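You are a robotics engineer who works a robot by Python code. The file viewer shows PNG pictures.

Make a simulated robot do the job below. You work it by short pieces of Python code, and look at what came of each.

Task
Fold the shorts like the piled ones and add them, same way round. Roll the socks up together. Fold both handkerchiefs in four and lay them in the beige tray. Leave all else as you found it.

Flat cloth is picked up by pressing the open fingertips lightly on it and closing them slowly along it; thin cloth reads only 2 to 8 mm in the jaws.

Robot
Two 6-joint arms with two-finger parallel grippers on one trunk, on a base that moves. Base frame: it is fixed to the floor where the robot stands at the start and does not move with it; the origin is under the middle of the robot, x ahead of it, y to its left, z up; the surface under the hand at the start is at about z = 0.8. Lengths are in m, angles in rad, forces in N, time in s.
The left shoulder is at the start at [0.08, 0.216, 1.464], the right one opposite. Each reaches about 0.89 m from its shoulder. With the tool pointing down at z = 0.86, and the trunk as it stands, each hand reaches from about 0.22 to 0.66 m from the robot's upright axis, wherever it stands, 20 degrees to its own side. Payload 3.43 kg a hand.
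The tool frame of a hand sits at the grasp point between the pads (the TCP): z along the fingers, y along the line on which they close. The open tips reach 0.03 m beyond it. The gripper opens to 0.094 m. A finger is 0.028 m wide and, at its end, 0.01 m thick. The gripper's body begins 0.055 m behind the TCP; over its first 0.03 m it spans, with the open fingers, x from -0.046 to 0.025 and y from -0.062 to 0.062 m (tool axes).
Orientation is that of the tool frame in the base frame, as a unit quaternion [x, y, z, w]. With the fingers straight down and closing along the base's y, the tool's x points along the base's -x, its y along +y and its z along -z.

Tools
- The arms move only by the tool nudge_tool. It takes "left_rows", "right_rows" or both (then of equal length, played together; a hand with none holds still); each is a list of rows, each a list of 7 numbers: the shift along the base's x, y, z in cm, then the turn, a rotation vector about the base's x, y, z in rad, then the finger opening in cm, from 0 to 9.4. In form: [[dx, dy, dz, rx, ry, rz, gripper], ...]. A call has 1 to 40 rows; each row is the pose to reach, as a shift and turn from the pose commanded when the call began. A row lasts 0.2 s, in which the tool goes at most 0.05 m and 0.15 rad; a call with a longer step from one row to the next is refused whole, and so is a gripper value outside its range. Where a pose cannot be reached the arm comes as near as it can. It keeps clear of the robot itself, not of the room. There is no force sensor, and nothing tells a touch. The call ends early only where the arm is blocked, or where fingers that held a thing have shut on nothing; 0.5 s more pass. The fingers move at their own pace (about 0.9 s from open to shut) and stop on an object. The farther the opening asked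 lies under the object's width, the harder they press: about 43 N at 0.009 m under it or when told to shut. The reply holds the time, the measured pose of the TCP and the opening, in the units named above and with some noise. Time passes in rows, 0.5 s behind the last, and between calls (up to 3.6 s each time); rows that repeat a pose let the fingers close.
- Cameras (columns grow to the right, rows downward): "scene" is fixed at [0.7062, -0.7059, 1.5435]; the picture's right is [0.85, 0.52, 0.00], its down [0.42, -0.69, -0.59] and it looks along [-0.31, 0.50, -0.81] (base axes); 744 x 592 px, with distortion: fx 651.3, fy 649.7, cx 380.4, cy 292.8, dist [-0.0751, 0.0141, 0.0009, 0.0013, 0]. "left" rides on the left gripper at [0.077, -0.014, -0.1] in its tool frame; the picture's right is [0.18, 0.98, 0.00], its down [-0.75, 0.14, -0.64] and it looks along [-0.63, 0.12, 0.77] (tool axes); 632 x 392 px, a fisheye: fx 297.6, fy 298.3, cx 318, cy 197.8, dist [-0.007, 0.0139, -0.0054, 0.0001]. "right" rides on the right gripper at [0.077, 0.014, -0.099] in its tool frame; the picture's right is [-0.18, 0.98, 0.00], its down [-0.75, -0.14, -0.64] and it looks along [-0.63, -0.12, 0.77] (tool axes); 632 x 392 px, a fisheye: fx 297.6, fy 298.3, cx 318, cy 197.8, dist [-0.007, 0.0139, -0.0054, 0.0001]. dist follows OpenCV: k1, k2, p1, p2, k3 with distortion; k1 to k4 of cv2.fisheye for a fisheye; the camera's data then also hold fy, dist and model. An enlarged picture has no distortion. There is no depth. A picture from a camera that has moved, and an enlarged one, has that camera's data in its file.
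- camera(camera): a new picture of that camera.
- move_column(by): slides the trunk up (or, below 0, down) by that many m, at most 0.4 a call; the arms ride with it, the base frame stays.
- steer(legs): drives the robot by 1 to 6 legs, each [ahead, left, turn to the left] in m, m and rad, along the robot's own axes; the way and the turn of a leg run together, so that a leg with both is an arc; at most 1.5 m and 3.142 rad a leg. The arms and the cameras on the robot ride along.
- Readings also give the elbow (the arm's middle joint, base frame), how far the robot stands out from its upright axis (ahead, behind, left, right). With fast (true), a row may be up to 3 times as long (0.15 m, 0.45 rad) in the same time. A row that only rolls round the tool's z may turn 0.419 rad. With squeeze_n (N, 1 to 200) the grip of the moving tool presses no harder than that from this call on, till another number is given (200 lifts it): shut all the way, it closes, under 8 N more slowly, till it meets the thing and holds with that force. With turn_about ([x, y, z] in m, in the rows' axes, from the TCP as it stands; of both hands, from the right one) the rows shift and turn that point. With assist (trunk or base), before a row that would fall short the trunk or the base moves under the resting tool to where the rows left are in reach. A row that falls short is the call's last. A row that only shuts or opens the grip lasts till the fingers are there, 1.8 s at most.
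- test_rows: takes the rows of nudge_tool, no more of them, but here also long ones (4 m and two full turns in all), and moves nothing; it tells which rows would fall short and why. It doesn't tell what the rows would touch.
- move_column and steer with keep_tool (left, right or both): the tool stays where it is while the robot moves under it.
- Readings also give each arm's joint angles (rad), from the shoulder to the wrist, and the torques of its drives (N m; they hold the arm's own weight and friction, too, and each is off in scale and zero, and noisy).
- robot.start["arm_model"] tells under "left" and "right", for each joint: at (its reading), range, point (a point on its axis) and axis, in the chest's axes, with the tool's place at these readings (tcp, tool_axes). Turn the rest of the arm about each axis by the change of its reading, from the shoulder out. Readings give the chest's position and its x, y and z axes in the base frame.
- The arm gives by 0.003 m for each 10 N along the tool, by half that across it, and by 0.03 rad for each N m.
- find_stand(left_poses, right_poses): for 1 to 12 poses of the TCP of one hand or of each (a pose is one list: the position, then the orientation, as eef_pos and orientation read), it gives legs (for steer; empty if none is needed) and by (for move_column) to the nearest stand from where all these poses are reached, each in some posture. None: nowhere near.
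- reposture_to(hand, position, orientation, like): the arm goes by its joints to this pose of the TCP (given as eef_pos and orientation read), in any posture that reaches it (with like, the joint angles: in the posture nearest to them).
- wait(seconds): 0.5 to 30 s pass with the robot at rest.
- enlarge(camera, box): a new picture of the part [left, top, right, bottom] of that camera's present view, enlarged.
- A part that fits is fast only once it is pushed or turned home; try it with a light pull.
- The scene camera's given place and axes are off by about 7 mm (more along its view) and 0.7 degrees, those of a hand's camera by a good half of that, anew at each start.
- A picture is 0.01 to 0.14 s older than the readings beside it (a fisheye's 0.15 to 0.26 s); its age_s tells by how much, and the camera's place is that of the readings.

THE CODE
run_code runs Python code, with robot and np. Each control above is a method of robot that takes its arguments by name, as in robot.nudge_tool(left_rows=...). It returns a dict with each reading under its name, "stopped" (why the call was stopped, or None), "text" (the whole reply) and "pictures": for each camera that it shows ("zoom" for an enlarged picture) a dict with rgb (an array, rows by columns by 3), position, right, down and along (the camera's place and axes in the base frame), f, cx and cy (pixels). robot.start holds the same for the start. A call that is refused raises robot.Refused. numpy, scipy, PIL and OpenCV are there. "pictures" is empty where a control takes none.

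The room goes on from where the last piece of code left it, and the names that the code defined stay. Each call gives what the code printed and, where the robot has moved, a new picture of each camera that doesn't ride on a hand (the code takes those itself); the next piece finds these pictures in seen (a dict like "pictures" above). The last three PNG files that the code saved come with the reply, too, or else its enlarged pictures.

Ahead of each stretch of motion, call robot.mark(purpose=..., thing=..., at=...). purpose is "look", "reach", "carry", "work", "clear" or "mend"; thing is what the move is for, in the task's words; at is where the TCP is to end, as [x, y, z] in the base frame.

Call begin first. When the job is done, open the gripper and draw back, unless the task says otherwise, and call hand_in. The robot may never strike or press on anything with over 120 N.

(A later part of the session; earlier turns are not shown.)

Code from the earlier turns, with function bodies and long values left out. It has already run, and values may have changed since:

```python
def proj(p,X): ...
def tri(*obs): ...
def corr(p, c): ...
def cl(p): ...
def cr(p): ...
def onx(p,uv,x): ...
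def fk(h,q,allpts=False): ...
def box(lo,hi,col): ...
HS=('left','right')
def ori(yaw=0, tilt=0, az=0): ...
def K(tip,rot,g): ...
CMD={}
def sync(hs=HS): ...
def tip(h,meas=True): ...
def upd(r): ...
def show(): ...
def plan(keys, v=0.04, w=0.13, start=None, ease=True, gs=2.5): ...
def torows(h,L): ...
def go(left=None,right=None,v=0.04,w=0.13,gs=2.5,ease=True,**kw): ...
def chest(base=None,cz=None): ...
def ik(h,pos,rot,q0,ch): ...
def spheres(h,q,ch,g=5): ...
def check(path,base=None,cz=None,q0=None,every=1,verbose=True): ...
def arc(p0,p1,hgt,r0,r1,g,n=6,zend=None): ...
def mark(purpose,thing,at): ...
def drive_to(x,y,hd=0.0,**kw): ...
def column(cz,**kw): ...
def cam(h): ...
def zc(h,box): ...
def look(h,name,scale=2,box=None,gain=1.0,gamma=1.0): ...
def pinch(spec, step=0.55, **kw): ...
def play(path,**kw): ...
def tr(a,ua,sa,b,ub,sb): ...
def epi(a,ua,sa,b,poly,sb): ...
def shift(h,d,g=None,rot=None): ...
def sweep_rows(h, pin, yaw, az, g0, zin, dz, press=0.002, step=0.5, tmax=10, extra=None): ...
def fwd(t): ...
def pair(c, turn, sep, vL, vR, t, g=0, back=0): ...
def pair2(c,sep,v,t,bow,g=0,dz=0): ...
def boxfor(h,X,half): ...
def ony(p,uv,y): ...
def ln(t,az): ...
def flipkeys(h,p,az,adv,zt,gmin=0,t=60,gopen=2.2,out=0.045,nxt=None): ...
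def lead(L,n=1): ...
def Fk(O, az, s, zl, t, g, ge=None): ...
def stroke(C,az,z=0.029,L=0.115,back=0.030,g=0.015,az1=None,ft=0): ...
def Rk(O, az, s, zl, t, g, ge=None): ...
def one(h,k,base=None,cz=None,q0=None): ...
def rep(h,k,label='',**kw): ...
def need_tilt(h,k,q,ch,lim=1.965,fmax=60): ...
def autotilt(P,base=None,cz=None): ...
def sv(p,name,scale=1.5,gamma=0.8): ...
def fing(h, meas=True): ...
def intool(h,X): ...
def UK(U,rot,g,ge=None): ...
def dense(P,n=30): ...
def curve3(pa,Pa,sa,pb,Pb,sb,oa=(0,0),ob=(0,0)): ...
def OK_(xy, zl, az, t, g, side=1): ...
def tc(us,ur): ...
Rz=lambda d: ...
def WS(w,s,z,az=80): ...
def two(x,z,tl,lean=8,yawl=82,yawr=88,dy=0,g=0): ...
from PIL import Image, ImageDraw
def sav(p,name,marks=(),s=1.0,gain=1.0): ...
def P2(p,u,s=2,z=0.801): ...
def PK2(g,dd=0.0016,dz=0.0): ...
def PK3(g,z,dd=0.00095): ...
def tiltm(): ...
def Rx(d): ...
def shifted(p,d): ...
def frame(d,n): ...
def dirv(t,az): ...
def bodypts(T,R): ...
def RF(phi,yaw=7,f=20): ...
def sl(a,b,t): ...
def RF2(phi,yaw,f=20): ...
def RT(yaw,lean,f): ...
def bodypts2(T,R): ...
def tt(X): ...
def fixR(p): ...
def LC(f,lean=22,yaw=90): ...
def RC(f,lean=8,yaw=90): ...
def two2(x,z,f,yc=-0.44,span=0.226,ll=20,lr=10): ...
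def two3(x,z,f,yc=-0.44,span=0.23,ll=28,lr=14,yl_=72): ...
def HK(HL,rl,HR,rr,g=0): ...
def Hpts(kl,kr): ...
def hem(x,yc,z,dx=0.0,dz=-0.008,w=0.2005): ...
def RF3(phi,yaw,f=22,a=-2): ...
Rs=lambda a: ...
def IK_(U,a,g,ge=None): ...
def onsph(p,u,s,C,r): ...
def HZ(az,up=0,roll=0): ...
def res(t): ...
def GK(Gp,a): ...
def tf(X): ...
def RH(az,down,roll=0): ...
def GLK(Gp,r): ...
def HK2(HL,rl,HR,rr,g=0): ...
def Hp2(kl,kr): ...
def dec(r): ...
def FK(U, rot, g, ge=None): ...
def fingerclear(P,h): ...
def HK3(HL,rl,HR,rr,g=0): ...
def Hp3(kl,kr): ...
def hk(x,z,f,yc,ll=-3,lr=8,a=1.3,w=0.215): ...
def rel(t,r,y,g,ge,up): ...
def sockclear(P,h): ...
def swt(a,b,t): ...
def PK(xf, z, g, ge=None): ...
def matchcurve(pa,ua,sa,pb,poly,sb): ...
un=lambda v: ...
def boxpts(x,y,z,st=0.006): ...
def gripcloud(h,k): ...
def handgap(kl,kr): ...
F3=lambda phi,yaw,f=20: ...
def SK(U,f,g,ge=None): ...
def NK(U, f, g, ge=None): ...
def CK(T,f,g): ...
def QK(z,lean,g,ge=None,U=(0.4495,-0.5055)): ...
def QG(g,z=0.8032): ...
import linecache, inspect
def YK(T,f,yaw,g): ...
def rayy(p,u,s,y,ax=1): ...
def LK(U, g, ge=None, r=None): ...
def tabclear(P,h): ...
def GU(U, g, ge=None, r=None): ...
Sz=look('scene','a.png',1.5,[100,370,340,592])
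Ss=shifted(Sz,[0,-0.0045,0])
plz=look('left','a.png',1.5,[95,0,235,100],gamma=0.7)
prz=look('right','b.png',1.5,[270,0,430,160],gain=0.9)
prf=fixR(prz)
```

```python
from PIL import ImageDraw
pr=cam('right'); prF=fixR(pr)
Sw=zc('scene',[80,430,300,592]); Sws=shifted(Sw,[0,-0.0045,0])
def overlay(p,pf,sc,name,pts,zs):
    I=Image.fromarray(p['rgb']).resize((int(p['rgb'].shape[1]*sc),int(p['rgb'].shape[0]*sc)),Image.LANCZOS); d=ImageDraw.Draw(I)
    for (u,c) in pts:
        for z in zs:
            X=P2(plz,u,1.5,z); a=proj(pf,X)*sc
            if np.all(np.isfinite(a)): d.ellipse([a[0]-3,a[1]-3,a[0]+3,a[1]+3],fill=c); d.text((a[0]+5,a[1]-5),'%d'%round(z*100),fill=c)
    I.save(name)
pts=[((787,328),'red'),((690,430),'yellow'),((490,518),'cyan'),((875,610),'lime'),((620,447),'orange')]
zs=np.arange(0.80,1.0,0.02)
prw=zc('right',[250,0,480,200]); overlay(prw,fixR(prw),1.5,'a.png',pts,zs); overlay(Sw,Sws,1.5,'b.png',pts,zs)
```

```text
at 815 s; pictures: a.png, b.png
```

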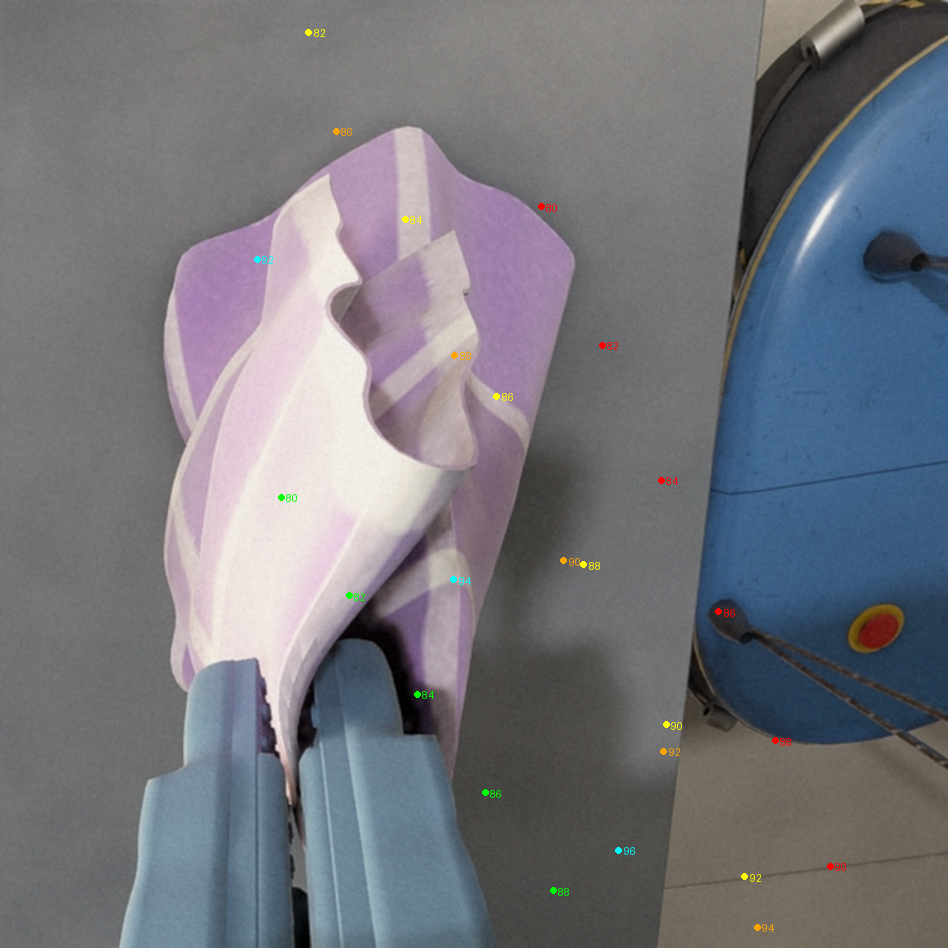

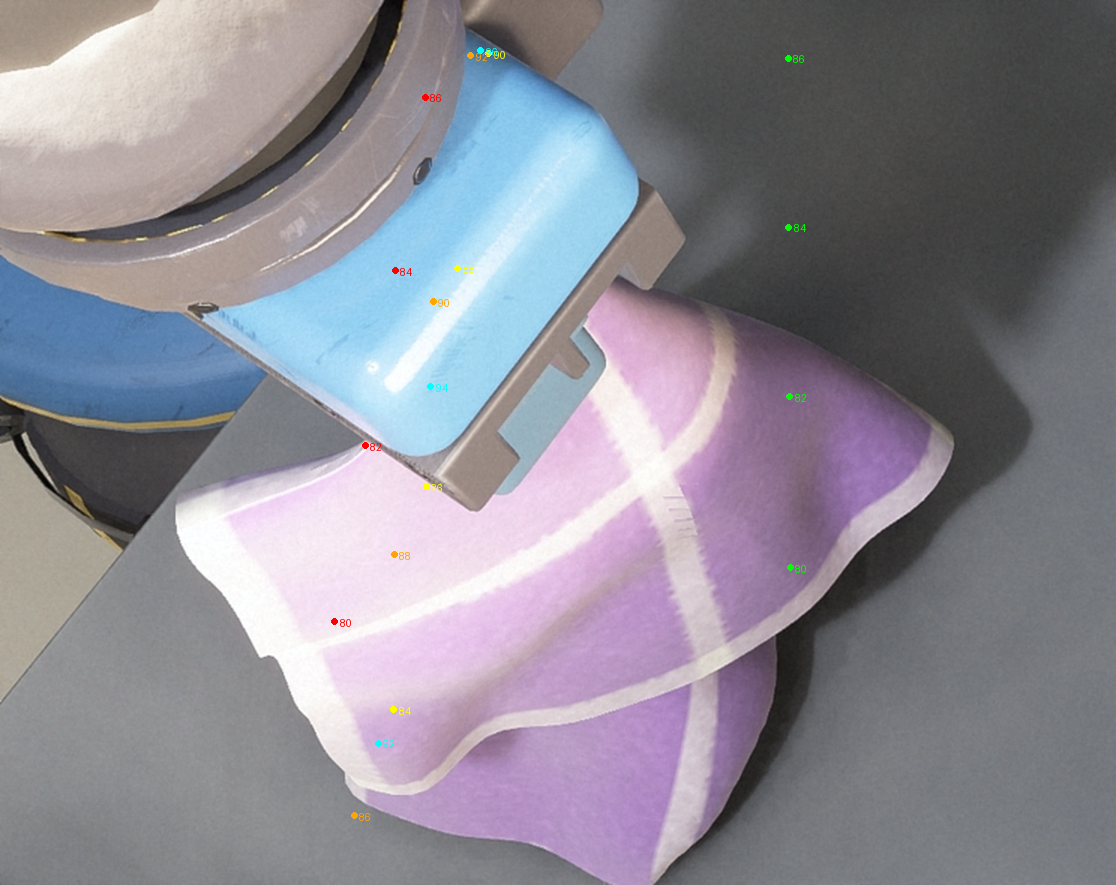

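```python
Sz=look('scene','a.png',1.5,[90,400,330,592]); Ss=shifted(Sz,[0,-0.0045,0])
plz=look('left','b.png',1.5,[95,0,235,100],gamma=0.7)
prz=look('right','c.png',1.5,[260,0,440,200],gain=0.9); prf=fixR(prz)
```

```text
at 815 s; pictures: a.png, b.png, c.png
```

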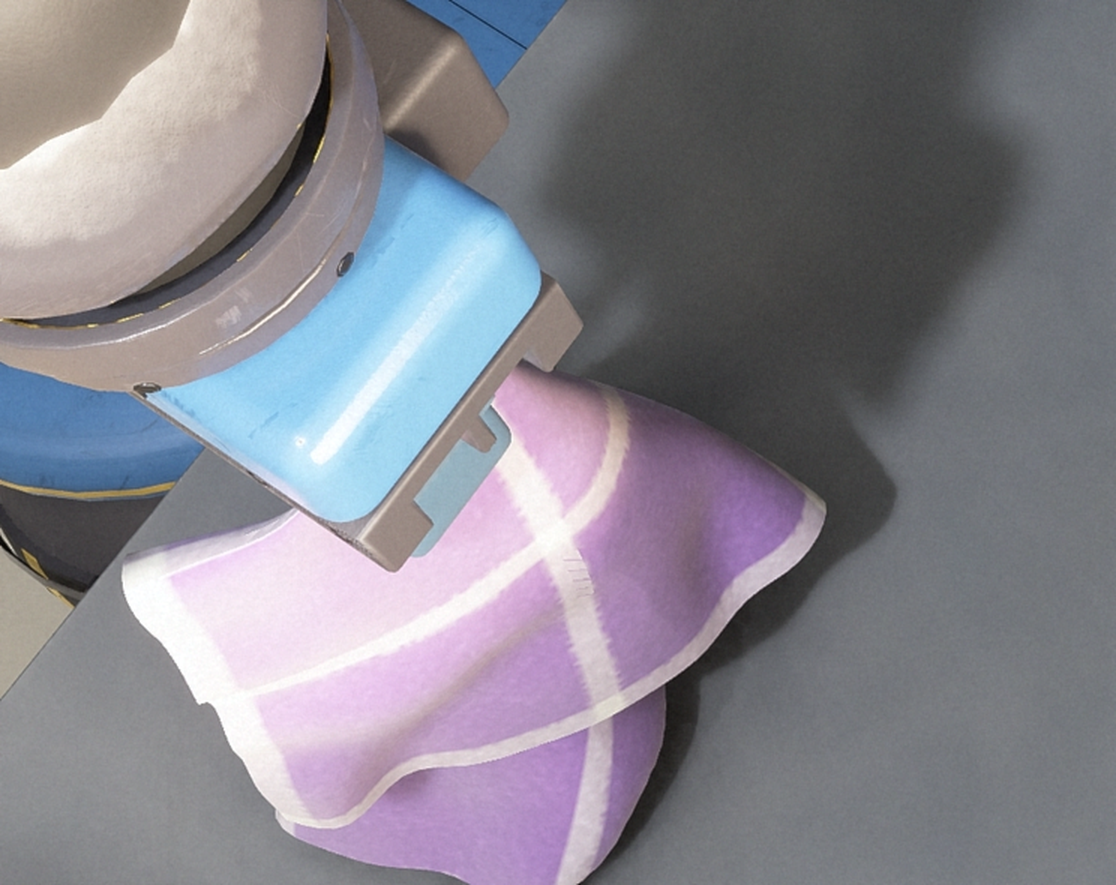

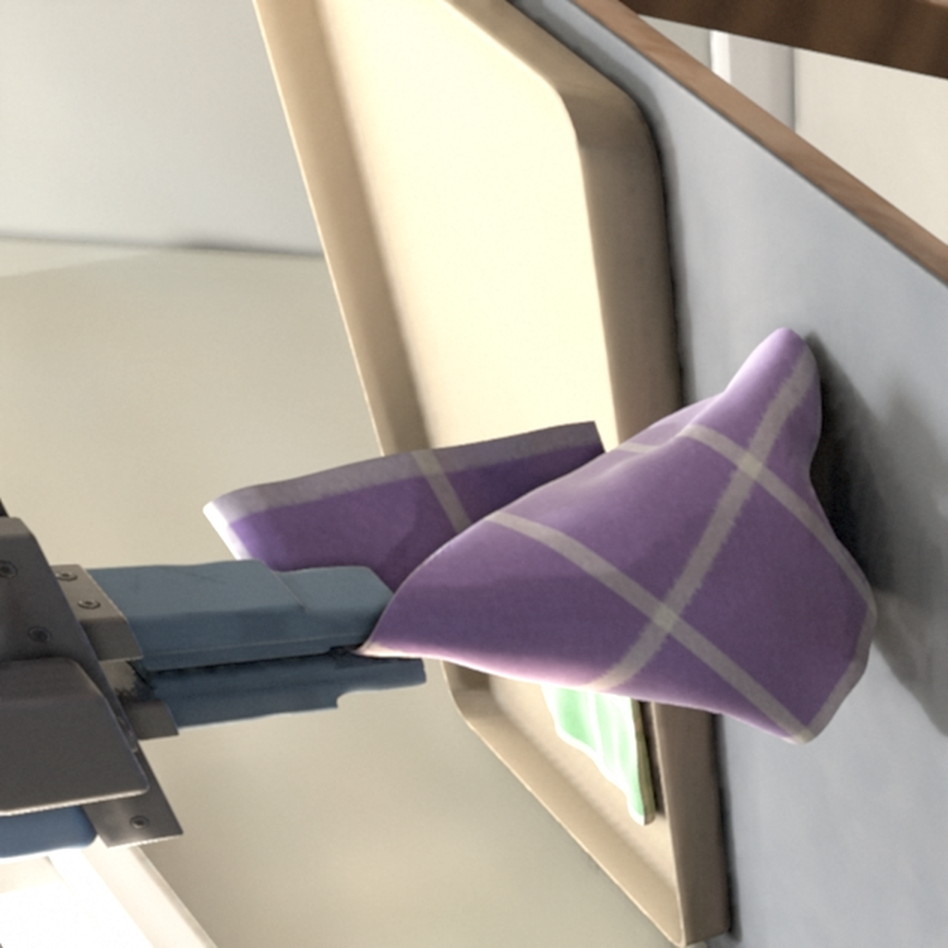

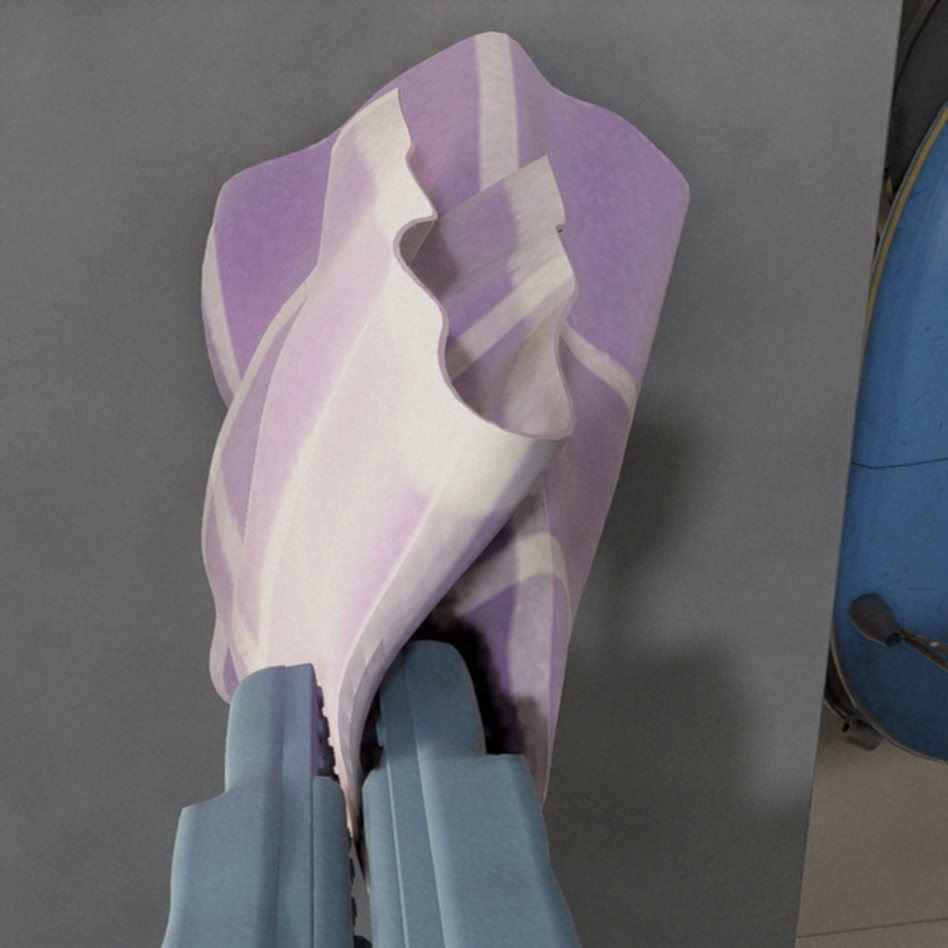

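```python
print('far fold end',tr(Ss,(824,508),1.5,plz,(803,740),1.5),'long stripe at fold',tr(Ss,(612,388),1.5,plz,(600,688),1.5))
print('centre end',tr(Ss,(280,820),1.5,prf,(493,33),1.5))
print('L2 long stripe',matchcurve(prf,(212,290),1.5,Ss,[(602,720),(592,800),(575,870)],1.5),matchcurve(prf,(212,232),1.5,Ss,[(602,720),(592,800),(575,870),(565,900)],1.5))
print('centre cross',matchcurve(prf,(562,590),1.5,plz,[(470,530),(490,518),(560,550)],1.5))
for y in (-0.60,-0.62,-0.63,-0.64): print('apex',np.round(rayy(plz,(358,652),1.5,y),4))
for z in (0.93,0.94,0.95): print('centre',np.round(P2(prf,(532,555),1.5,z),4))
for z in (0.96,0.97,0.98,0.99): print('band',np.round(P2(prf,(528,740),1.5,z),4))
```

```text
far fold end (array([ 0.5056, -0.5981,  0.8578]), np.float64(0.0001)) long stripe at fold (array([ 0.4749, -0.6121,  0.9327]), np.float64(0.0024))
centre end (array([ 0.4298, -0.716 ,  0.8241]), np.float64(0.0))
L2 long stripe (array([ 0.4945, -0.683 ,  0.8294]), 0.0001, array([583., 838.])) (array([ 0.4938, -0.6918,  0.8137]), 0.0, array([570., 885.]))
centre cross (array([ 0.4367, -0.6514,  0.9412]), 0.0003, array([490., 518.]))
apex [ 0.4462 -0.6     1.0062]
apex [ 0.4584 -0.62    1.001 ]
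apex [ 0.4645 -0.63    0.9983]
apex [ 0.4706 -0.64    0.9957]
centre [ 0.4396 -0.6532  0.93  ]
centre [ 0.4407 -0.6574  0.94  ]
centre [ 0.4418 -0.6615  0.95  ]
band [ 0.445  -0.6371  0.96  ]
band [ 0.446  -0.6432  0.97  ]
band [ 0.4469 -0.6493  0.98  ]
band [ 0.4479 -0.6554  0.99  ]
at 815 s; pictures: none, as the robot has not moved
```

```python
def LP(al,f): return Rz(al)*RT(0,0,f)
dz=0.07
st={h:(CMD[h][0]+[0,0,dz],CMD[h][1],CMD[h][2]) for h in HS}
kr=[YK((0.50,-0.56,1.05),2,-122,0)]
kl=[K((0.37,-0.46,0.965),LP(-36,70),7.0)]
P=plan(dict(left=kl,right=kr),v=0.03,w=0.135,start=st); print(len(P['left'])); q=check(P,every=3,cz=1.46+dz)
print([round(handgap(a,b),3) for a,b in zip(P['left'],P['right'])][::3])
kg=K((0.485,-0.545,0.925),LP(-36,70),7.0); check({'left':[kg],'right':[kr[0]]},cz=1.46+dz,q0=q); print(handgap(kg,kr[0]),gripcloud('left',kg)[:,2].min())
```

```text
18
 0 | l [ 0.24 -0.15  2.11  0.71 -1.78  0.18] e0.000 wall0.484 sill0.51 tab9.000 | r [ 0.05  0.46  1.43 -0.00 -1.87 -1.56] e0.000 wall0.279 sill0.23 tab0.327 | gap 0.328
 3 | l [ 0.10 -0.23  2.11  0.65 -1.49  0.05] e0.000 wall0.486 sill0.48 tab9.000 | r [ 0.01  0.47  1.41 -0.01 -1.86 -1.16] e0.000 wall0.277 sill0.22 tab0.327 | gap 0.285
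 6 | l [-0.06 -0.29  2.05  0.58 -1.18 -0.07] e0.000 wall0.471 sill0.46 tab9.000 | r [-0.02  0.49  1.38 -0.02 -1.86 -0.75] e0.000 wall0.279 sill0.23 tab0.327 | gap 0.246
 9 | l [-0.23 -0.31  1.95  0.53 -0.86 -0.17] e0.000 wall0.456 sill0.44 tab9.000 | r [-0.06  0.51  1.34 -0.03 -1.85 -0.35] e0.000 wall0.279 sill0.23 tab0.327 | gap 0.217
12 | l [-0.38 -0.29  1.80  0.47 -0.55 -0.26] e0.000 wall0.440 sill0.42 tab9.000 | r [-0.09  0.54  1.30 -0.03 -1.84  0.06] e0.000 wall0.271 sill0.22 tab0.327 | gap 0.202
15 | l [-0.51 -0.23  1.60  0.44 -0.24 -0.38] e0.000 wall0.425 sill0.39 tab9.000 | r [-0.12  0.56  1.25 -0.03 -1.83  0.46] e0.000 wall0.266 sill0.21 tab0.327 | gap 0.181
17 | l [-0.56 -0.18  1.48  0.58 -0.09 -0.59] e0.000 wall0.417 sill0.38 tab0.171 | r [-0.13  0.58  1.23 -0.03 -1.83  0.67] e0.000 wall0.262 sill0.21 tab0.327 | gap 0.175
[0.339, 0.284, 0.237, 0.202, 0.183, 0.165]
 0 | l [-0.58  0.35  0.68 -0.15  0.20  0.14] e0.000 wall0.302 sill0.27 tab0.069 | r [-0.13  0.58  1.23 -0.03 -1.83  0.67] e0.000 wall0.262 sill0.21 tab0.327 | gap 0.102
0.08481090919667097 0.8638715738675509
at 815 s; pictures: none, as the robot has not moved
```

```python
for al,ry,Tr in [(0,-88,(0.50,-0.52,1.05)),(10,-78,(0.50,-0.54,1.05)),(-70,-156,(0.44,-0.62,1.05)),(-80,-166,(0.42,-0.62,1.05))]:
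  for f in (65,80):
    a=np.radians(al); h_=np.array([np.cos(a),np.sin(a),0]); Tr=np.array(Tr)
    Tg=Tr-0.02*h_+[0,0,-0.125]; r_=LP(al,f)
    kr=[YK(Tr,2,ry,0)]*2; kl=[K(Tg-0.11*r_.apply([0,0,1]),r_,7),K(Tg,r_,7)]
    P=plan(dict(left=kl,right=kr),v=0.03,w=0.135,start=st); print(al,f,len(P['left']),round(handgap(kl[1],kr[1]),3)); check(P,every=6,cz=1.46+dz)
```

```text
0 65 17 0.075
 0 | l [ 0.18 -0.17  2.14  0.67 -1.73  0.23] e0.000 wall0.488 sill0.50 tab9.000 | r [ 0.03  0.46  1.43 -0.00 -1.87 -1.55] e0.000 wall0.278 sill0.22 tab0.327 | gap 0.311
 6 | l [-0.77 -0.16  1.94 -0.31 -1.06  0.93] e0.000 wall0.480 sill0.43 tab9.000 | r [-0.15  0.53  1.30 -0.02 -1.82 -0.62] e0.000 wall0.268 sill0.22 tab0.327 | gap 0.090
12 | l [-1.01  0.16  1.17 -1.20 -0.98  1.57] e0.000 wall0.427 sill0.37 tab9.000 | r [-0.21  0.58  1.22 -0.04 -1.81  0.15] e0.000 wall0.263 sill0.21 tab0.327 | gap 0.088
16 | l [-0.83  0.49  0.51 -1.53 -0.74  1.96] e0.000 wall0.332 sill0.29 tab0.083 | r [-0.21  0.58  1.22 -0.04 -1.81  0.15] e0.000 wall0.263 sill0.21 tab0.327 | gap 0.081
0 80 17 0.102
 0 | l [ 0.18 -0.18  2.13  0.67 -1.71  0.22] e0.000 wall0.489 sill0.50 tab9.000 | r [ 0.03  0.46  1.43 -0.00 -1.87 -1.55] e0.000 wall0.278 sill0.22 tab0.327 | gap 0.311
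 6 | l [-0.84 -0.21  1.80 -0.56 -0.84  1.18] e0.000 wall0.483 sill0.43 tab9.000 | r [-0.15  0.53  1.30 -0.02 -1.82 -0.62] e0.000 wall0.268 sill0.22 tab0.327 | gap 0.117
12 | l [-1.07  0.29  0.68 -1.71 -1.07  2.17] e0.000 wall0.436 sill0.39 tab9.000 | r [-0.21  0.58  1.22 -0.04 -1.81  0.15] e0.000 wall0.263 sill0.21 tab0.327 | gap 0.137
16 | l [-0.84  0.56  0.22 -1.98 -0.88  2.43] e0.023 wall0.339 sill0.30 tab0.063 | r [-0.21  0.58  1.22 -0.04 -1.81  0.15] e0.000 wall0.263 sill0.21 tab0.327 | gap 0.081
10 65 17 0.075
 0 | l [ 0.16 -0.17  2.15  0.66 -1.72  0.25] e0.000 wall0.488 sill0.50 tab9.000 | r [ 0.04  0.46  1.43 -0.00 -1.87 -1.56] e0.000 wall0.278 sill0.22 tab0.327 | gap 0.306
 6 | l [-0.88 -0.06  1.85 -0.43 -1.18  1.13] e0.000 wall0.478 sill0.42 tab9.000 | r [-0.12  0.53  1.32 -0.02 -1.83 -0.75] e0.000 wall0.266 sill0.21 tab0.327 | gap 0.053
12 | l [-1.09  0.41  0.81 -1.23 -1.17  1.79] e0.000 wall0.419 sill0.37 tab9.000 | r [-0.17  0.57  1.25 -0.04 -1.81 -0.06] e0.000 wall0.264 sill0.21 tab0.327 | gap 0.049
16 | l [-0.89  0.68  0.22 -1.48 -0.86  2.10] e0.020 wall0.334 sill0.29 tab0.153 | r [-0.17  0.57  1.25 -0.04 -1.81 -0.06] e0.000 wall0.264 sill0.21 tab0.327 | gap 0.030
10 80 18 0.102
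 0 | l [ 0.16 -0.18  2.14  0.67 -1.70  0.24] e0.000 wall0.489 sill0.50 tab9.000 | r [ 0.04  0.46  1.43 -0.00 -1.87 -1.56] e0.000 wall0.278 sill0.22 tab0.327 | gap 0.309
 6 | l [-0.92 -0.13  1.77 -0.58 -1.00  1.28] e0.000 wall0.486 sill0.43 tab9.000 | r [-0.11  0.52  1.33 -0.02 -1.83 -0.80] e0.000 wall0.266 sill0.21 tab0.327 | gap 0.081
12 | l [-1.15  0.60  0.22 -1.57 -1.21  2.32] e0.005 wall0.440 sill0.39 tab9.000 | r [-0.17  0.57  1.25 -0.04 -1.81 -0.13] e0.000 wall0.265 sill0.21 tab0.327 | gap 0.056
17 | l [-0.91  0.62  0.22 -1.74 -0.95  2.30] e0.047 wall0.344 sill0.30 tab0.147 | r [-0.17  0.57  1.25 -0.04 -1.81 -0.06] e0.000 wall0.264 sill0.21 tab0.327 | gap 0.053
-70 65 26 0.075
 0 | l [ 0.27 -0.14  2.11  0.73 -1.81  0.17] e0.000 wall0.484 sill0.51 tab9.000 | r [ 0.05  0.45  1.44 -0.00 -1.87 -1.56] e0.000 wall0.281 sill0.23 tab0.327 | gap 0.333
 6 | l [ 0.19 -0.19  2.05  0.79 -1.59 -0.24] e0.000 wall0.478 sill0.49 tab9.000 | r [ 0.02  0.41  1.50 -0.02 -1.90 -0.77] e0.000 wall0.306 sill0.25 tab0.327 | gap 0.289
12 | l [-0.01 -0.16  1.86  0.88 -1.27 -0.66] e0.000 wall0.439 sill0.43 tab0.251 | r [-0.01  0.40  1.52 -0.03 -1.93  0.02] e0.000 wall0.317 sill0.26 tab0.327 | gap 0.221
18 | l [-0.23 -0.01  1.49  1.04 -0.97 -1.17] e0.000 wall0.391 sill0.35 tab0.207 | r [-0.02  0.40  1.52 -0.02 -1.95  0.80] e0.000 wall0.314 sill0.26 tab0.327 | gap 0.162
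24 | l [-0.47  0.38  0.72  1.45 -0.66 -1.79] e0.000 wall0.341 sill0.30 tab0.090 | r [-0.01  0.40  1.52 -0.02 -1.95  1.15] e0.000 wall0.308 sill0.25 tab0.327 | gap 0.102
25 | l [-0.49  0.48  0.52  1.59 -0.64 -1.94] e0.000 wall0.335 sill0.30 tab0.083 | r [-0.01  0.40  1.52 -0.02 -1.95  1.15] e0.000 wall0.308 sill0.25 tab0.327 | gap 0.092
-70 80 26 0.102
 0 | l [ 0.27 -0.14  2.10  0.74 -1.80  0.16] e0.000 wall0.485 sill0.51 tab9.000 | r [ 0.05  0.45  1.44 -0.00 -1.87 -1.56] e0.000 wall0.281 sill0.23 tab0.327 | gap 0.335
 6 | l [ 0.25 -0.24  1.95  0.88 -1.46 -0.39] e0.000 wall0.481 sill0.50 tab9.000 | r [ 0.02  0.41  1.50 -0.02 -1.90 -0.77] e0.000 wall0.306 sill0.25 tab0.327 | gap 0.305
12 | l [ 0.07 -0.20  1.66  1.13 -1.14 -0.96] e0.000 wall0.443 sill0.44 tab0.194 | r [-0.01  0.40  1.52 -0.03 -1.93  0.02] e0.000 wall0.317 sill0.26 tab0.327 | gap 0.250
18 | l [-0.17  0.02  1.17  1.53 -0.94 -1.70] e0.000 wall0.395 sill0.36 tab0.149 | r [-0.02  0.40  1.52 -0.02 -1.95  0.80] e0.000 wall0.314 sill0.26 tab0.327 | gap 0.185
24 | l [-0.44  0.55  0.22  2.09 -0.86 -2.48] e0.015 wall0.347 sill0.31 tab0.058 | r [-0.01  0.40  1.52 -0.02 -1.95  1.15] e0.000 wall0.308 sill0.25 tab0.327 | gap 0.112
25 | l [-0.48  0.56  0.22  2.11 -0.81 -2.48] e0.022 wall0.345 sill0.30 tab0.063 | r [-0.01  0.40  1.52 -0.02 -1.95  1.15] e0.000 wall0.308 sill0.25 tab0.327 | gap 0.106
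-80 65 28 0.075
 0 | l [ 0.27 -0.13  2.10  0.74 -1.81  0.17] e0.000 wall0.482 sill0.51 tab9.000 | r [ 0.05  0.45  1.45 -0.00 -1.88 -1.57] e0.000 wall0.282 sill0.23 tab0.327 | gap 0.334
 6 | l [ 0.23 -0.13  2.00  0.83 -1.66 -0.26] e0.000 wall0.466 sill0.49 tab0.288 | r [ 0.02  0.39  1.53 -0.02 -1.91 -0.79] e0.000 wall0.313 sill0.26 tab0.327 | gap 0.294
12 | l [ 0.09 -0.09  1.81  0.93 -1.44 -0.68] e0.000 wall0.430 sill0.43 tab0.256 | r [-0.00  0.36  1.58 -0.03 -1.95 -0.02] e0.000 wall0.331 sill0.28 tab0.327 | gap 0.230
18 | l [-0.11  0.03  1.50  1.06 -1.21 -1.16] e0.000 wall0.393 sill0.36 tab0.215 | r [-0.01  0.35  1.60 -0.02 -1.97  0.74] e0.000 wall0.334 sill0.28 tab0.327 | gap 0.174
24 | l [-0.32  0.27  0.98  1.25 -0.99 -1.68] e0.000 wall0.360 sill0.31 tab0.116 | r [-0.01  0.35  1.60 -0.01 -1.98  1.32] e0.000 wall0.325 sill0.27 tab0.327 | gap 0.119
27 | l [-0.45  0.64  0.22  1.62 -0.82 -2.16] e0.000 wall0.349 sill0.30 tab0.083 | r [-0.01  0.35  1.60 -0.01 -1.98  1.32] e0.000 wall0.325 sill0.27 tab0.327 | gap 0.092
-80 80 28 0.102
 0 | l [ 0.27 -0.14  2.09  0.74 -1.80  0.16] e0.000 wall0.483 sill0.51 tab9.000 | r [ 0.05  0.45  1.45 -0.00 -1.88 -1.57] e0.000 wall0.282 sill0.23 tab0.327 | gap 0.335
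 6 | l [ 0.27 -0.17  1.90  0.90 -1.54 -0.37] e0.000 wall0.469 sill0.49 tab0.296 | r [ 0.02  0.39  1.53 -0.02 -1.91 -0.79] e0.000 wall0.313 sill0.26 tab0.327 | gap 0.305
12 | l [ 0.15 -0.12  1.62  1.12 -1.31 -0.92] e0.000 wall0.433 sill0.44 tab0.200 | r [-0.00  0.36  1.58 -0.03 -1.95 -0.02] e0.000 wall0.331 sill0.28 tab0.327 | gap 0.253
18 | l [-0.04  0.06  1.19  1.39 -1.17 -1.55] e0.000 wall0.395 sill0.37 tab0.158 | r [-0.01  0.35  1.60 -0.02 -1.97  0.74] e0.000 wall0.334 sill0.28 tab0.327 | gap 0.202
24 | l [-0.26  0.54  0.22  1.78 -1.12 -2.39] e0.004 wall0.363 sill0.32 tab0.057 | r [-0.01  0.35  1.60 -0.01 -1.98  1.32] e0.000 wall0.325 sill0.27 tab0.327 | gap 0.140
27 | l [-0.44  0.58  0.22  1.89 -0.92 -2.38] e0.029 wall0.361 sill0.32 tab0.068 | r [-0.01  0.35  1.60 -0.01 -1.98  1.32] e0.000 wall0.325 sill0.27 tab0.327 | gap 0.102
at 815 s; pictures: none, as the robot has not moved
```

```python
Tr=np.array((0.51,-0.44,1.045)); r_=LP(0,68); Tg=Tr+[-0.02,0,-0.125]
kr=[YK(Tr,3,-86,0)]; kl=[K(Tg-0.125*r_.apply([0,0,1])+[0,0.005,0],r_,8)]
P=plan(dict(left=kl,right=kr),v=0.03,w=0.125,start=st); print(len(P['left'])); q=check(P,every=3,cz=1.46+dz)
print([round(handgap(a,b),3) for a,b in zip(P['left'],P['right'])][::3]); check({'left':[K(Tg,r_,8)],'right':kr},cz=1.46+dz,q0=q)
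mark('mend','purple handkerchief',kr[-1][0])
r=column(1.46+dz); print(r.get('stopped'))
CMD['right']=(CMD['right'][0],CMD['right'][1],0.0); CMD['left']=(CMD['left'][0],CMD['left'][1],3.2)
P=plan(dict(left=kl,right=kr),v=0.03,w=0.125)
print(play(P)); show()
```

```text
13
 0 | l [ 0.22 -0.16  2.13  0.69 -1.75  0.20] e0.000 wall0.485 sill0.50 tab9.000 | r [ 0.03  0.46  1.43 -0.00 -1.87 -1.55] e0.000 wall0.278 sill0.23 tab0.327 | gap 0.323
 3 | l [-0.08 -0.29  2.15  0.41 -1.30  0.25] e0.000 wall0.482 sill0.47 tab9.000 | r [-0.08  0.48  1.38 -0.02 -1.84 -1.07] e0.000 wall0.272 sill0.22 tab0.326 | gap 0.236
 6 | l [-0.44 -0.32  2.03 -0.07 -0.91  0.57] e0.000 wall0.466 sill0.44 tab9.000 | r [-0.18  0.53  1.30 -0.04 -1.81 -0.60] e0.000 wall0.270 sill0.22 tab0.324 | gap 0.168
 9 | l [-0.74 -0.22  1.76 -0.76 -0.79  1.14] e0.000 wall0.450 sill0.41 tab9.000 | r [-0.27  0.61  1.17 -0.05 -1.77 -0.14] e0.000 wall0.265 sill0.22 tab0.322 | gap 0.129
12 | l [-0.91 -0.06  1.40 -1.27 -0.89  1.57] e0.000 wall0.438 sill0.39 tab9.000 | r [-0.35  0.69  1.01 -0.05 -1.72  0.25] e0.000 wall0.253 sill0.22 tab0.321 | gap 0.144
[0.331, 0.232, 0.161, 0.128, 0.136]
 0 | l [-0.68  0.28  0.79 -1.59 -0.64  1.90] e0.000 wall0.322 sill0.29 tab0.070 | r [-0.35  0.69  1.01 -0.05 -1.72  0.25] e0.000 wall0.253 sill0.22 tab0.321 | gap 0.097
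None
True
left tip [ 0.3742 -0.4349  0.9673] err mm [0.1 0.1 0.4] rot 0.002 open 0.0805 q [-0.92, -0.091, 0.0, 1.497, -1.213, -0.922, 1.485] tau [-0.92, 6.88, 0.93, 8.99, -0.85, 0.11, 0.07]
right tip [ 0.5094 -0.4399  1.0453] err mm [-0.6  0.1  0.3] rot 0.005 open 0.0061 q [-0.347, 0.679, 0.0, 1.105, -0.051, -1.796, 0.257] tau [-0.13, 17.76, -0.07, 4.59, -0.11, 0.21, -0.12]
t 819.6 base [-0.1152, -0.3993, -0.014] chest [-0.1117, -0.3997, 1.508]
at 820 s; pictures: scene
```

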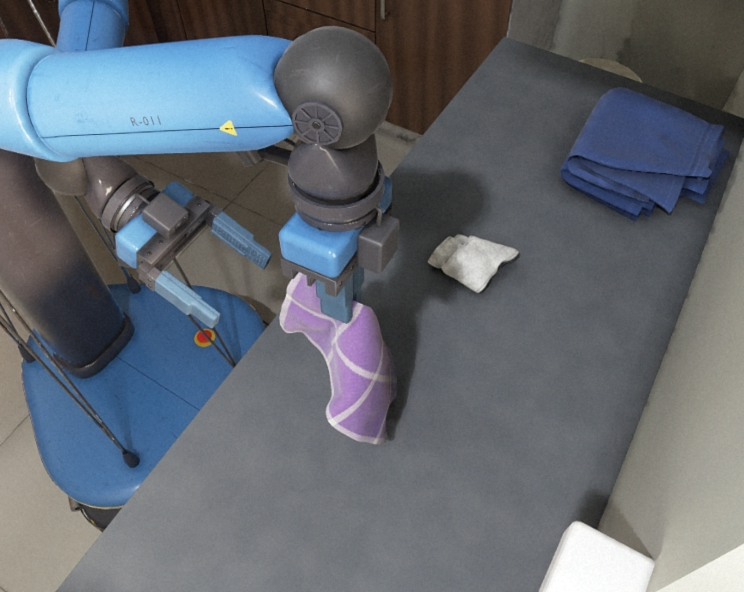

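```python
Sz=look('scene','a.png',1.5,[200,250,440,470]); Ss=shifted(Sz,[0,-0.0045,0])
pl=look('left','b.png',2,gamma=0.8)
prz=look('right','c.png',1.5,[230,0,470,220],gain=0.95); prf=fixR(prz)
```

```text
at 823 s; pictures: a.png, b.png, c.png
```

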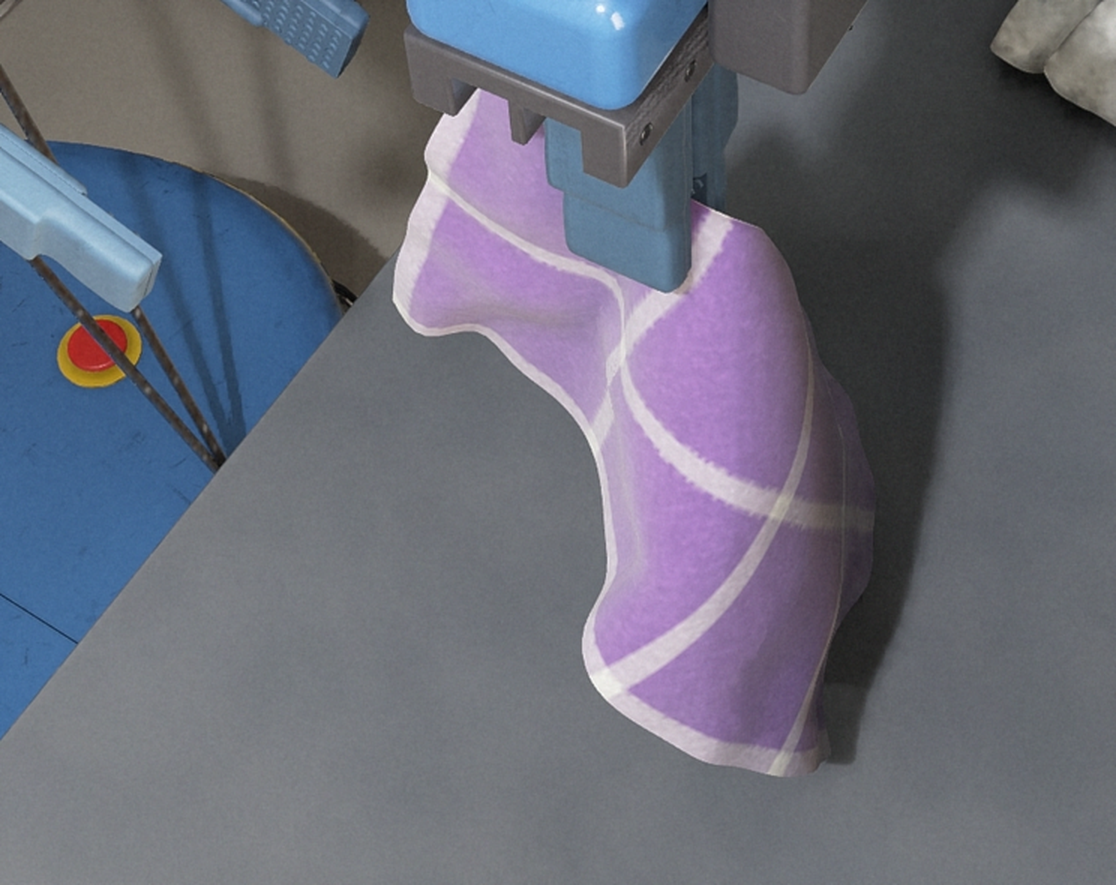

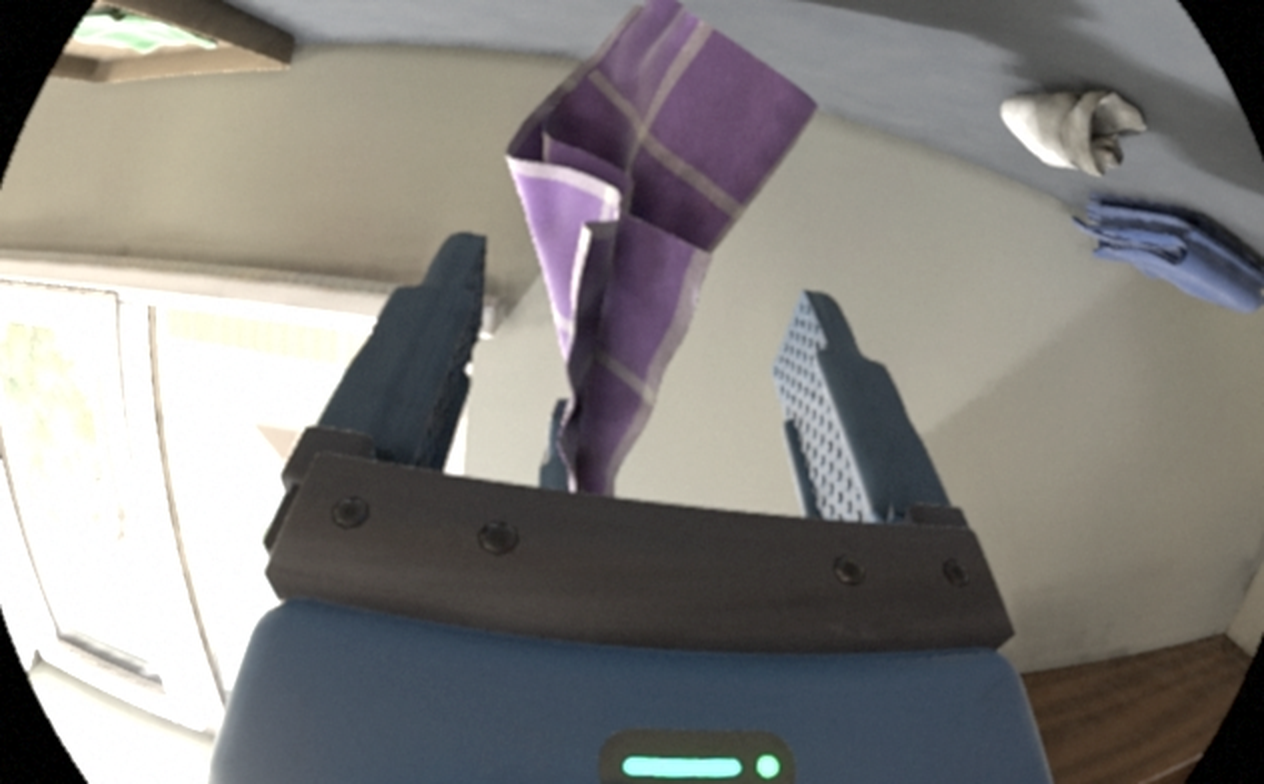

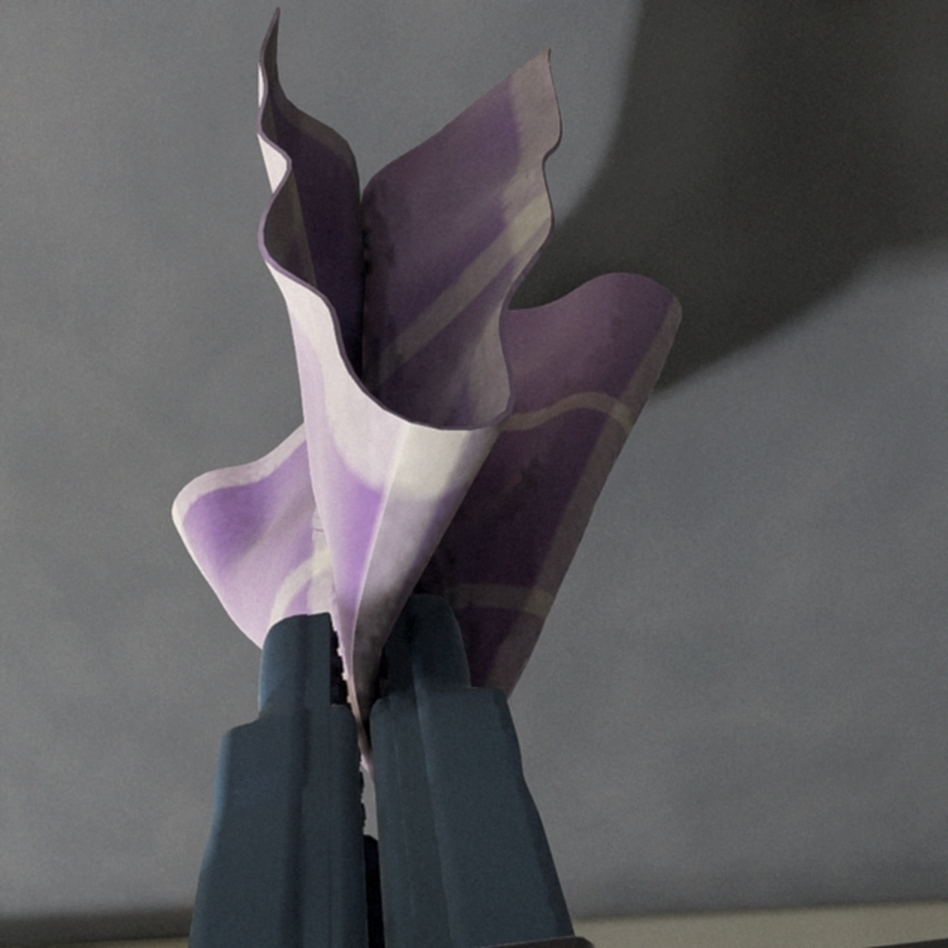

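```python
plz=look('left','a.png',1.5,[240,0,430,190],gamma=0.65)
prz2=look('right','b.png',1.5,[330,40,430,170],gamma=0.6); prf2=fixR(prz2)
Sz2=look('scene','c.png',1.5,[330,300,440,450],gamma=0.7); Ss2=shifted(Sz2,[0,-0.0045,0])
print('tube end',tr(pl,(818,105),2,prf,(680,310),1.5),'quarter',tr(pl,(738,212),2,prf,(635,415),1.5))
print('L1 hem at centre',tr(pl,(507,155),2,prf,(172,512),1.5), tr(Ss,(590,670),1.5,prf,(172,512),1.5))
```

```text
tube end (array([ 0.4969, -0.3531,  0.8755]), np.float64(0.002)) quarter (array([ 0.506 , -0.3783,  0.9351]), np.float64(0.0036))
L1 hem at centre (array([ 0.5212, -0.4961,  0.925 ]), np.float64(0.0003)) (array([ 0.5204, -0.4967,  0.9258]), np.float64(0.0007))
at 828 s; pictures: a.png, b.png, c.png
```

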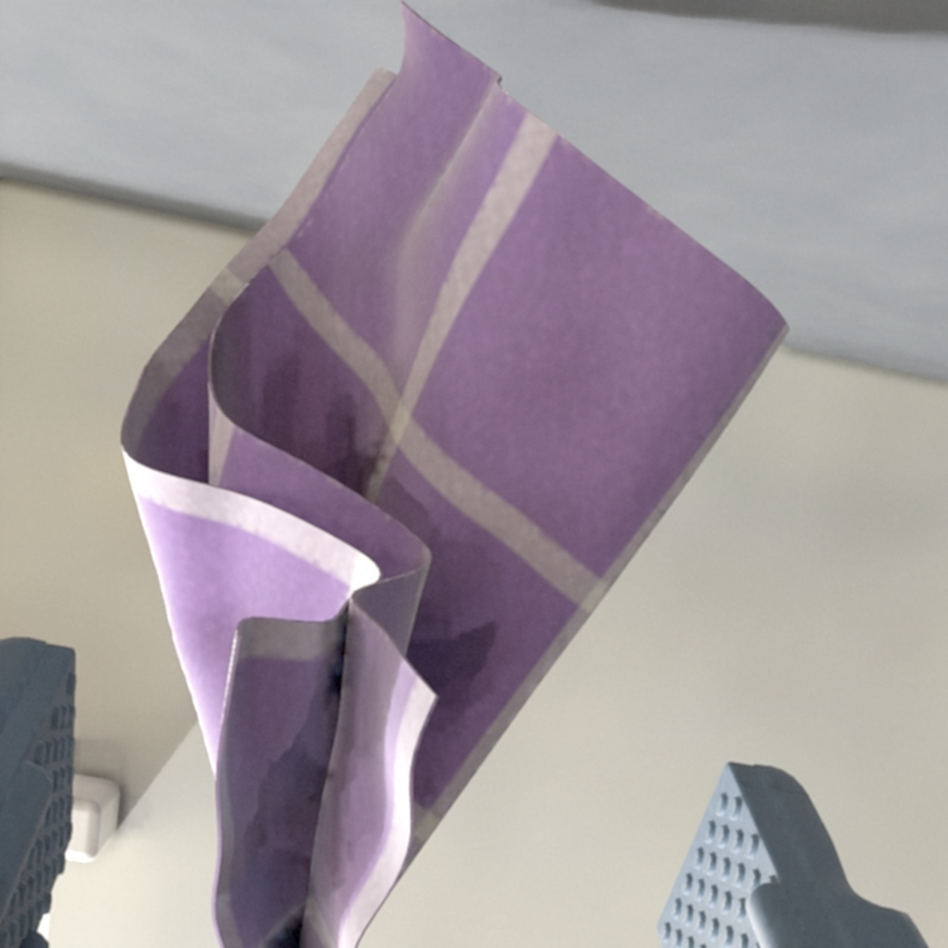

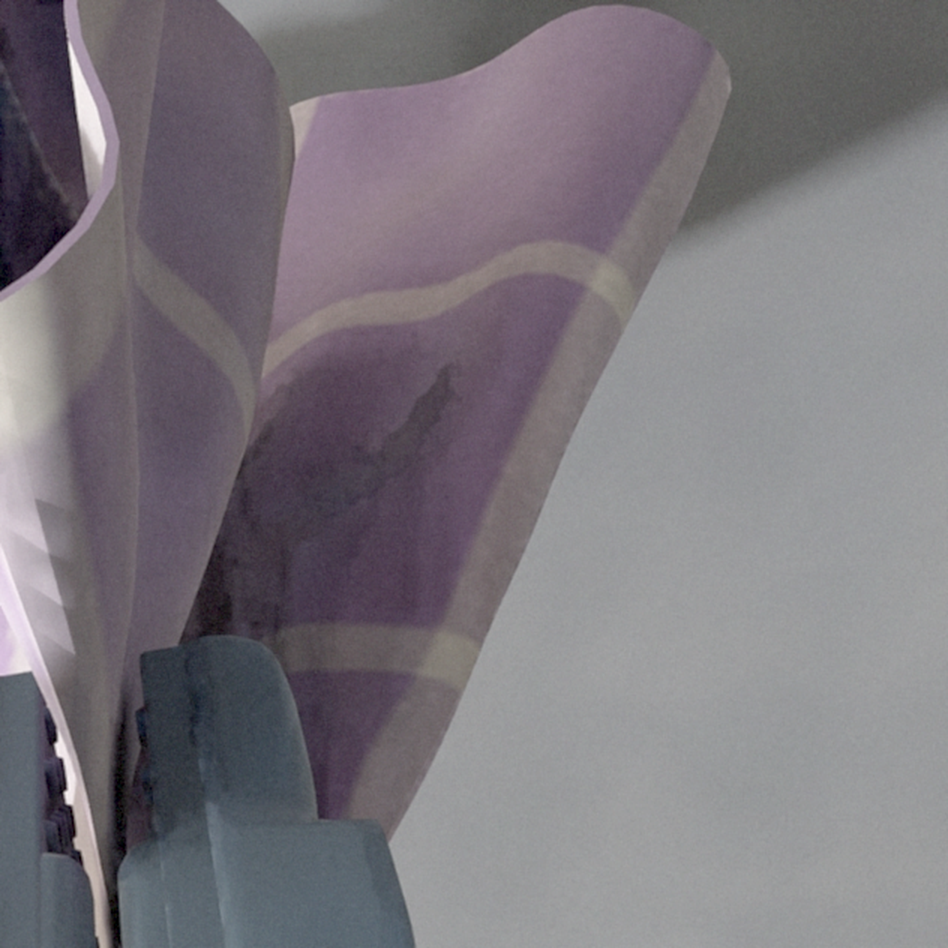

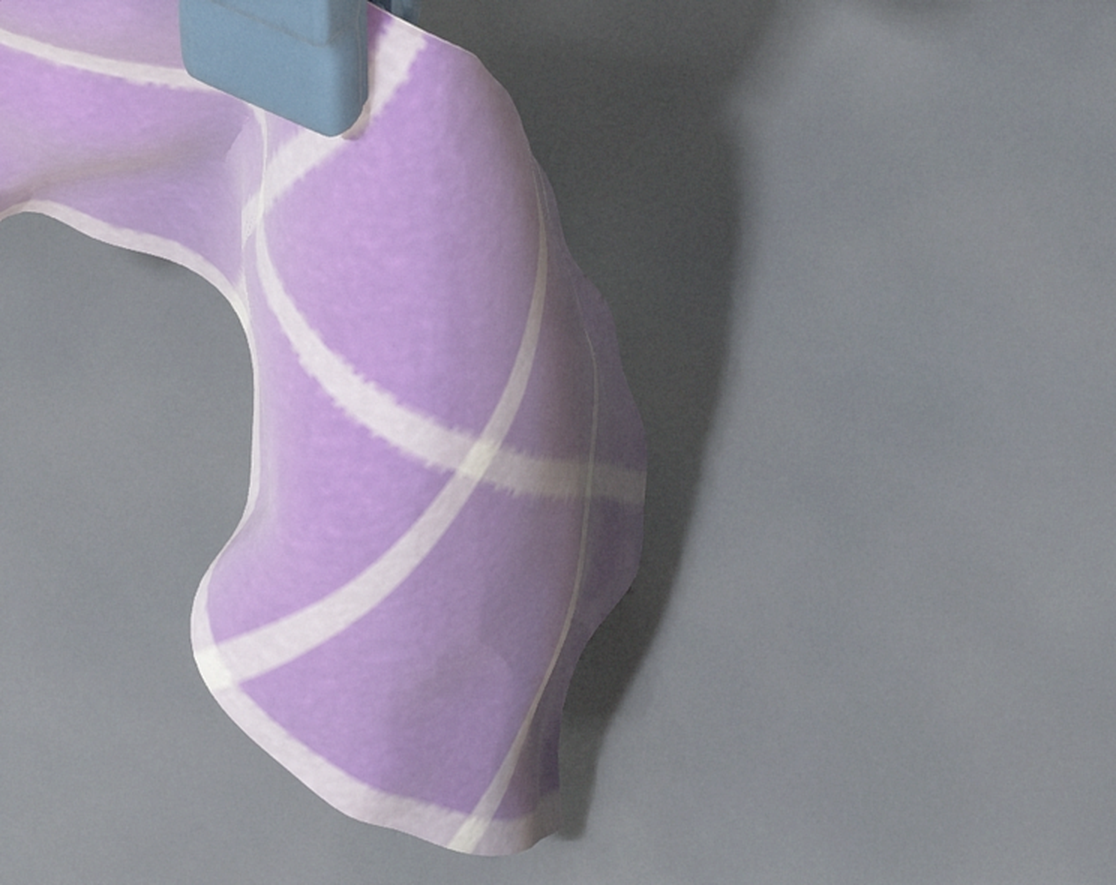

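```python
kr=[YK((0.515,-0.445,1.045),3,0,0)]; kl=[K((0.385,-0.440,0.925),LP(0,67),8)]
P=plan(dict(left=kl,right=kr),v=0.03,w=0.11); print(len(P['left'])); q=check(P,every=4)
print([round(handgap(a,b),3) for a,b in zip(P['left'],P['right'])][::3])
mark('mend','purple handkerchief',kl[-1][0])
print(play(P)); show()
```

```text
15
 0 | l [-0.91 -0.08  1.48 -1.22 -0.91  1.49] e0.000 wall0.438 sill0.39 tab9.000 | r [-0.35  0.69  1.08 -0.05 -1.78  0.19] e0.000 wall0.254 sill0.22 tab0.321 | gap 0.126
 4 | l [-0.90 -0.06  1.43 -1.24 -0.89  1.53] e0.000 wall0.435 sill0.39 tab9.000 | r [-0.34  0.68  1.11 -0.05 -1.77 -0.24] e0.000 wall0.256 sill0.21 tab0.321 | gap 0.131
 8 | l [-0.90 -0.04  1.37 -1.26 -0.87  1.56] e0.000 wall0.432 sill0.39 tab9.000 | r [-0.33  0.66  1.13 -0.04 -1.76 -0.67] e0.000 wall0.246 sill0.20 tab0.321 | gap 0.137
12 | l [-0.89 -0.02  1.31 -1.28 -0.86  1.61] e0.000 wall0.428 sill0.39 tab9.000 | r [-0.32  0.66  1.14 -0.02 -1.75 -1.10] e0.000 wall0.240 sill0.20 tab0.321 | gap 0.145
14 | l [-0.89 -0.01  1.29 -1.29 -0.85  1.62] e0.000 wall0.427 sill0.39 tab9.000 | r [-0.32  0.65  1.15 -0.02 -1.75 -1.27] e0.000 wall0.239 sill0.20 tab0.321 | gap 0.149
[0.137, 0.14, 0.142, 0.146, 0.152]
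True
left tip [ 0.3852 -0.4396  0.925 ] err mm [0.2 0.4 0. ] rot 0.003 open 0.0805 q [-0.897, -0.019, 0.0, 1.297, -1.288, -0.86, 1.621] tau [-1.31, 8.38, 0.99, 8.47, -0.97, -0.09, 0.15]
right tip [ 0.5147 -0.4452  1.046 ] err mm [-0.3 -0.2  1. ] rot 0.003 open 0.0061 q [-0.321, 0.644, 0.0, 1.169, -0.012, -1.766, -1.265] tau [0.48, 17.06, -0.13, 4.91, -0.13, 0.04, -0.14]
t 831.6 base [-0.1152, -0.3993, -0.014] chest [-0.1118, -0.3996, 1.508]
at 832 s; pictures: scene
```

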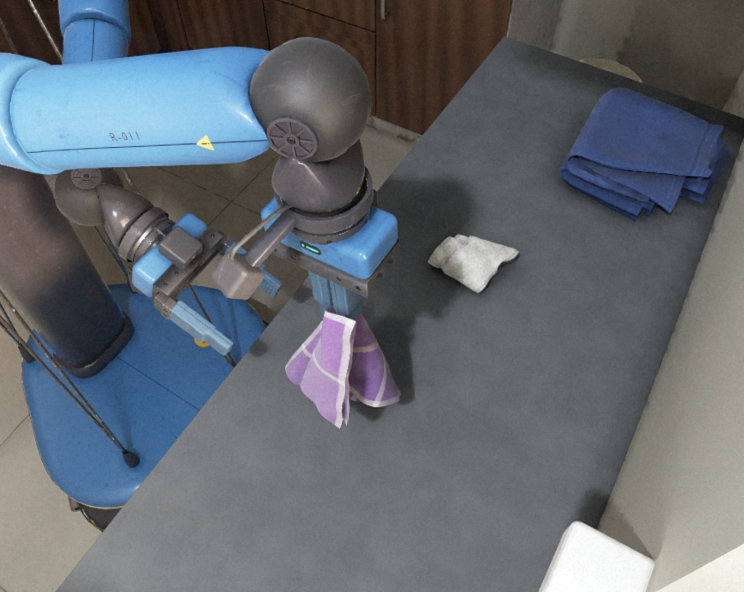

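```python
Sz=look('scene','a.png',1.5,[220,250,440,450],gamma=0.8); Ss=shifted(Sz,[0,-0.0045,0])
pl=look('left','b.png',2,gamma=0.75)
prz=look('right','c.png',1.5,[250,0,500,240],gamma=0.75); prf=fixR(prz)
```

```text
at 835 s; pictures: a.png, b.png, c.png
```

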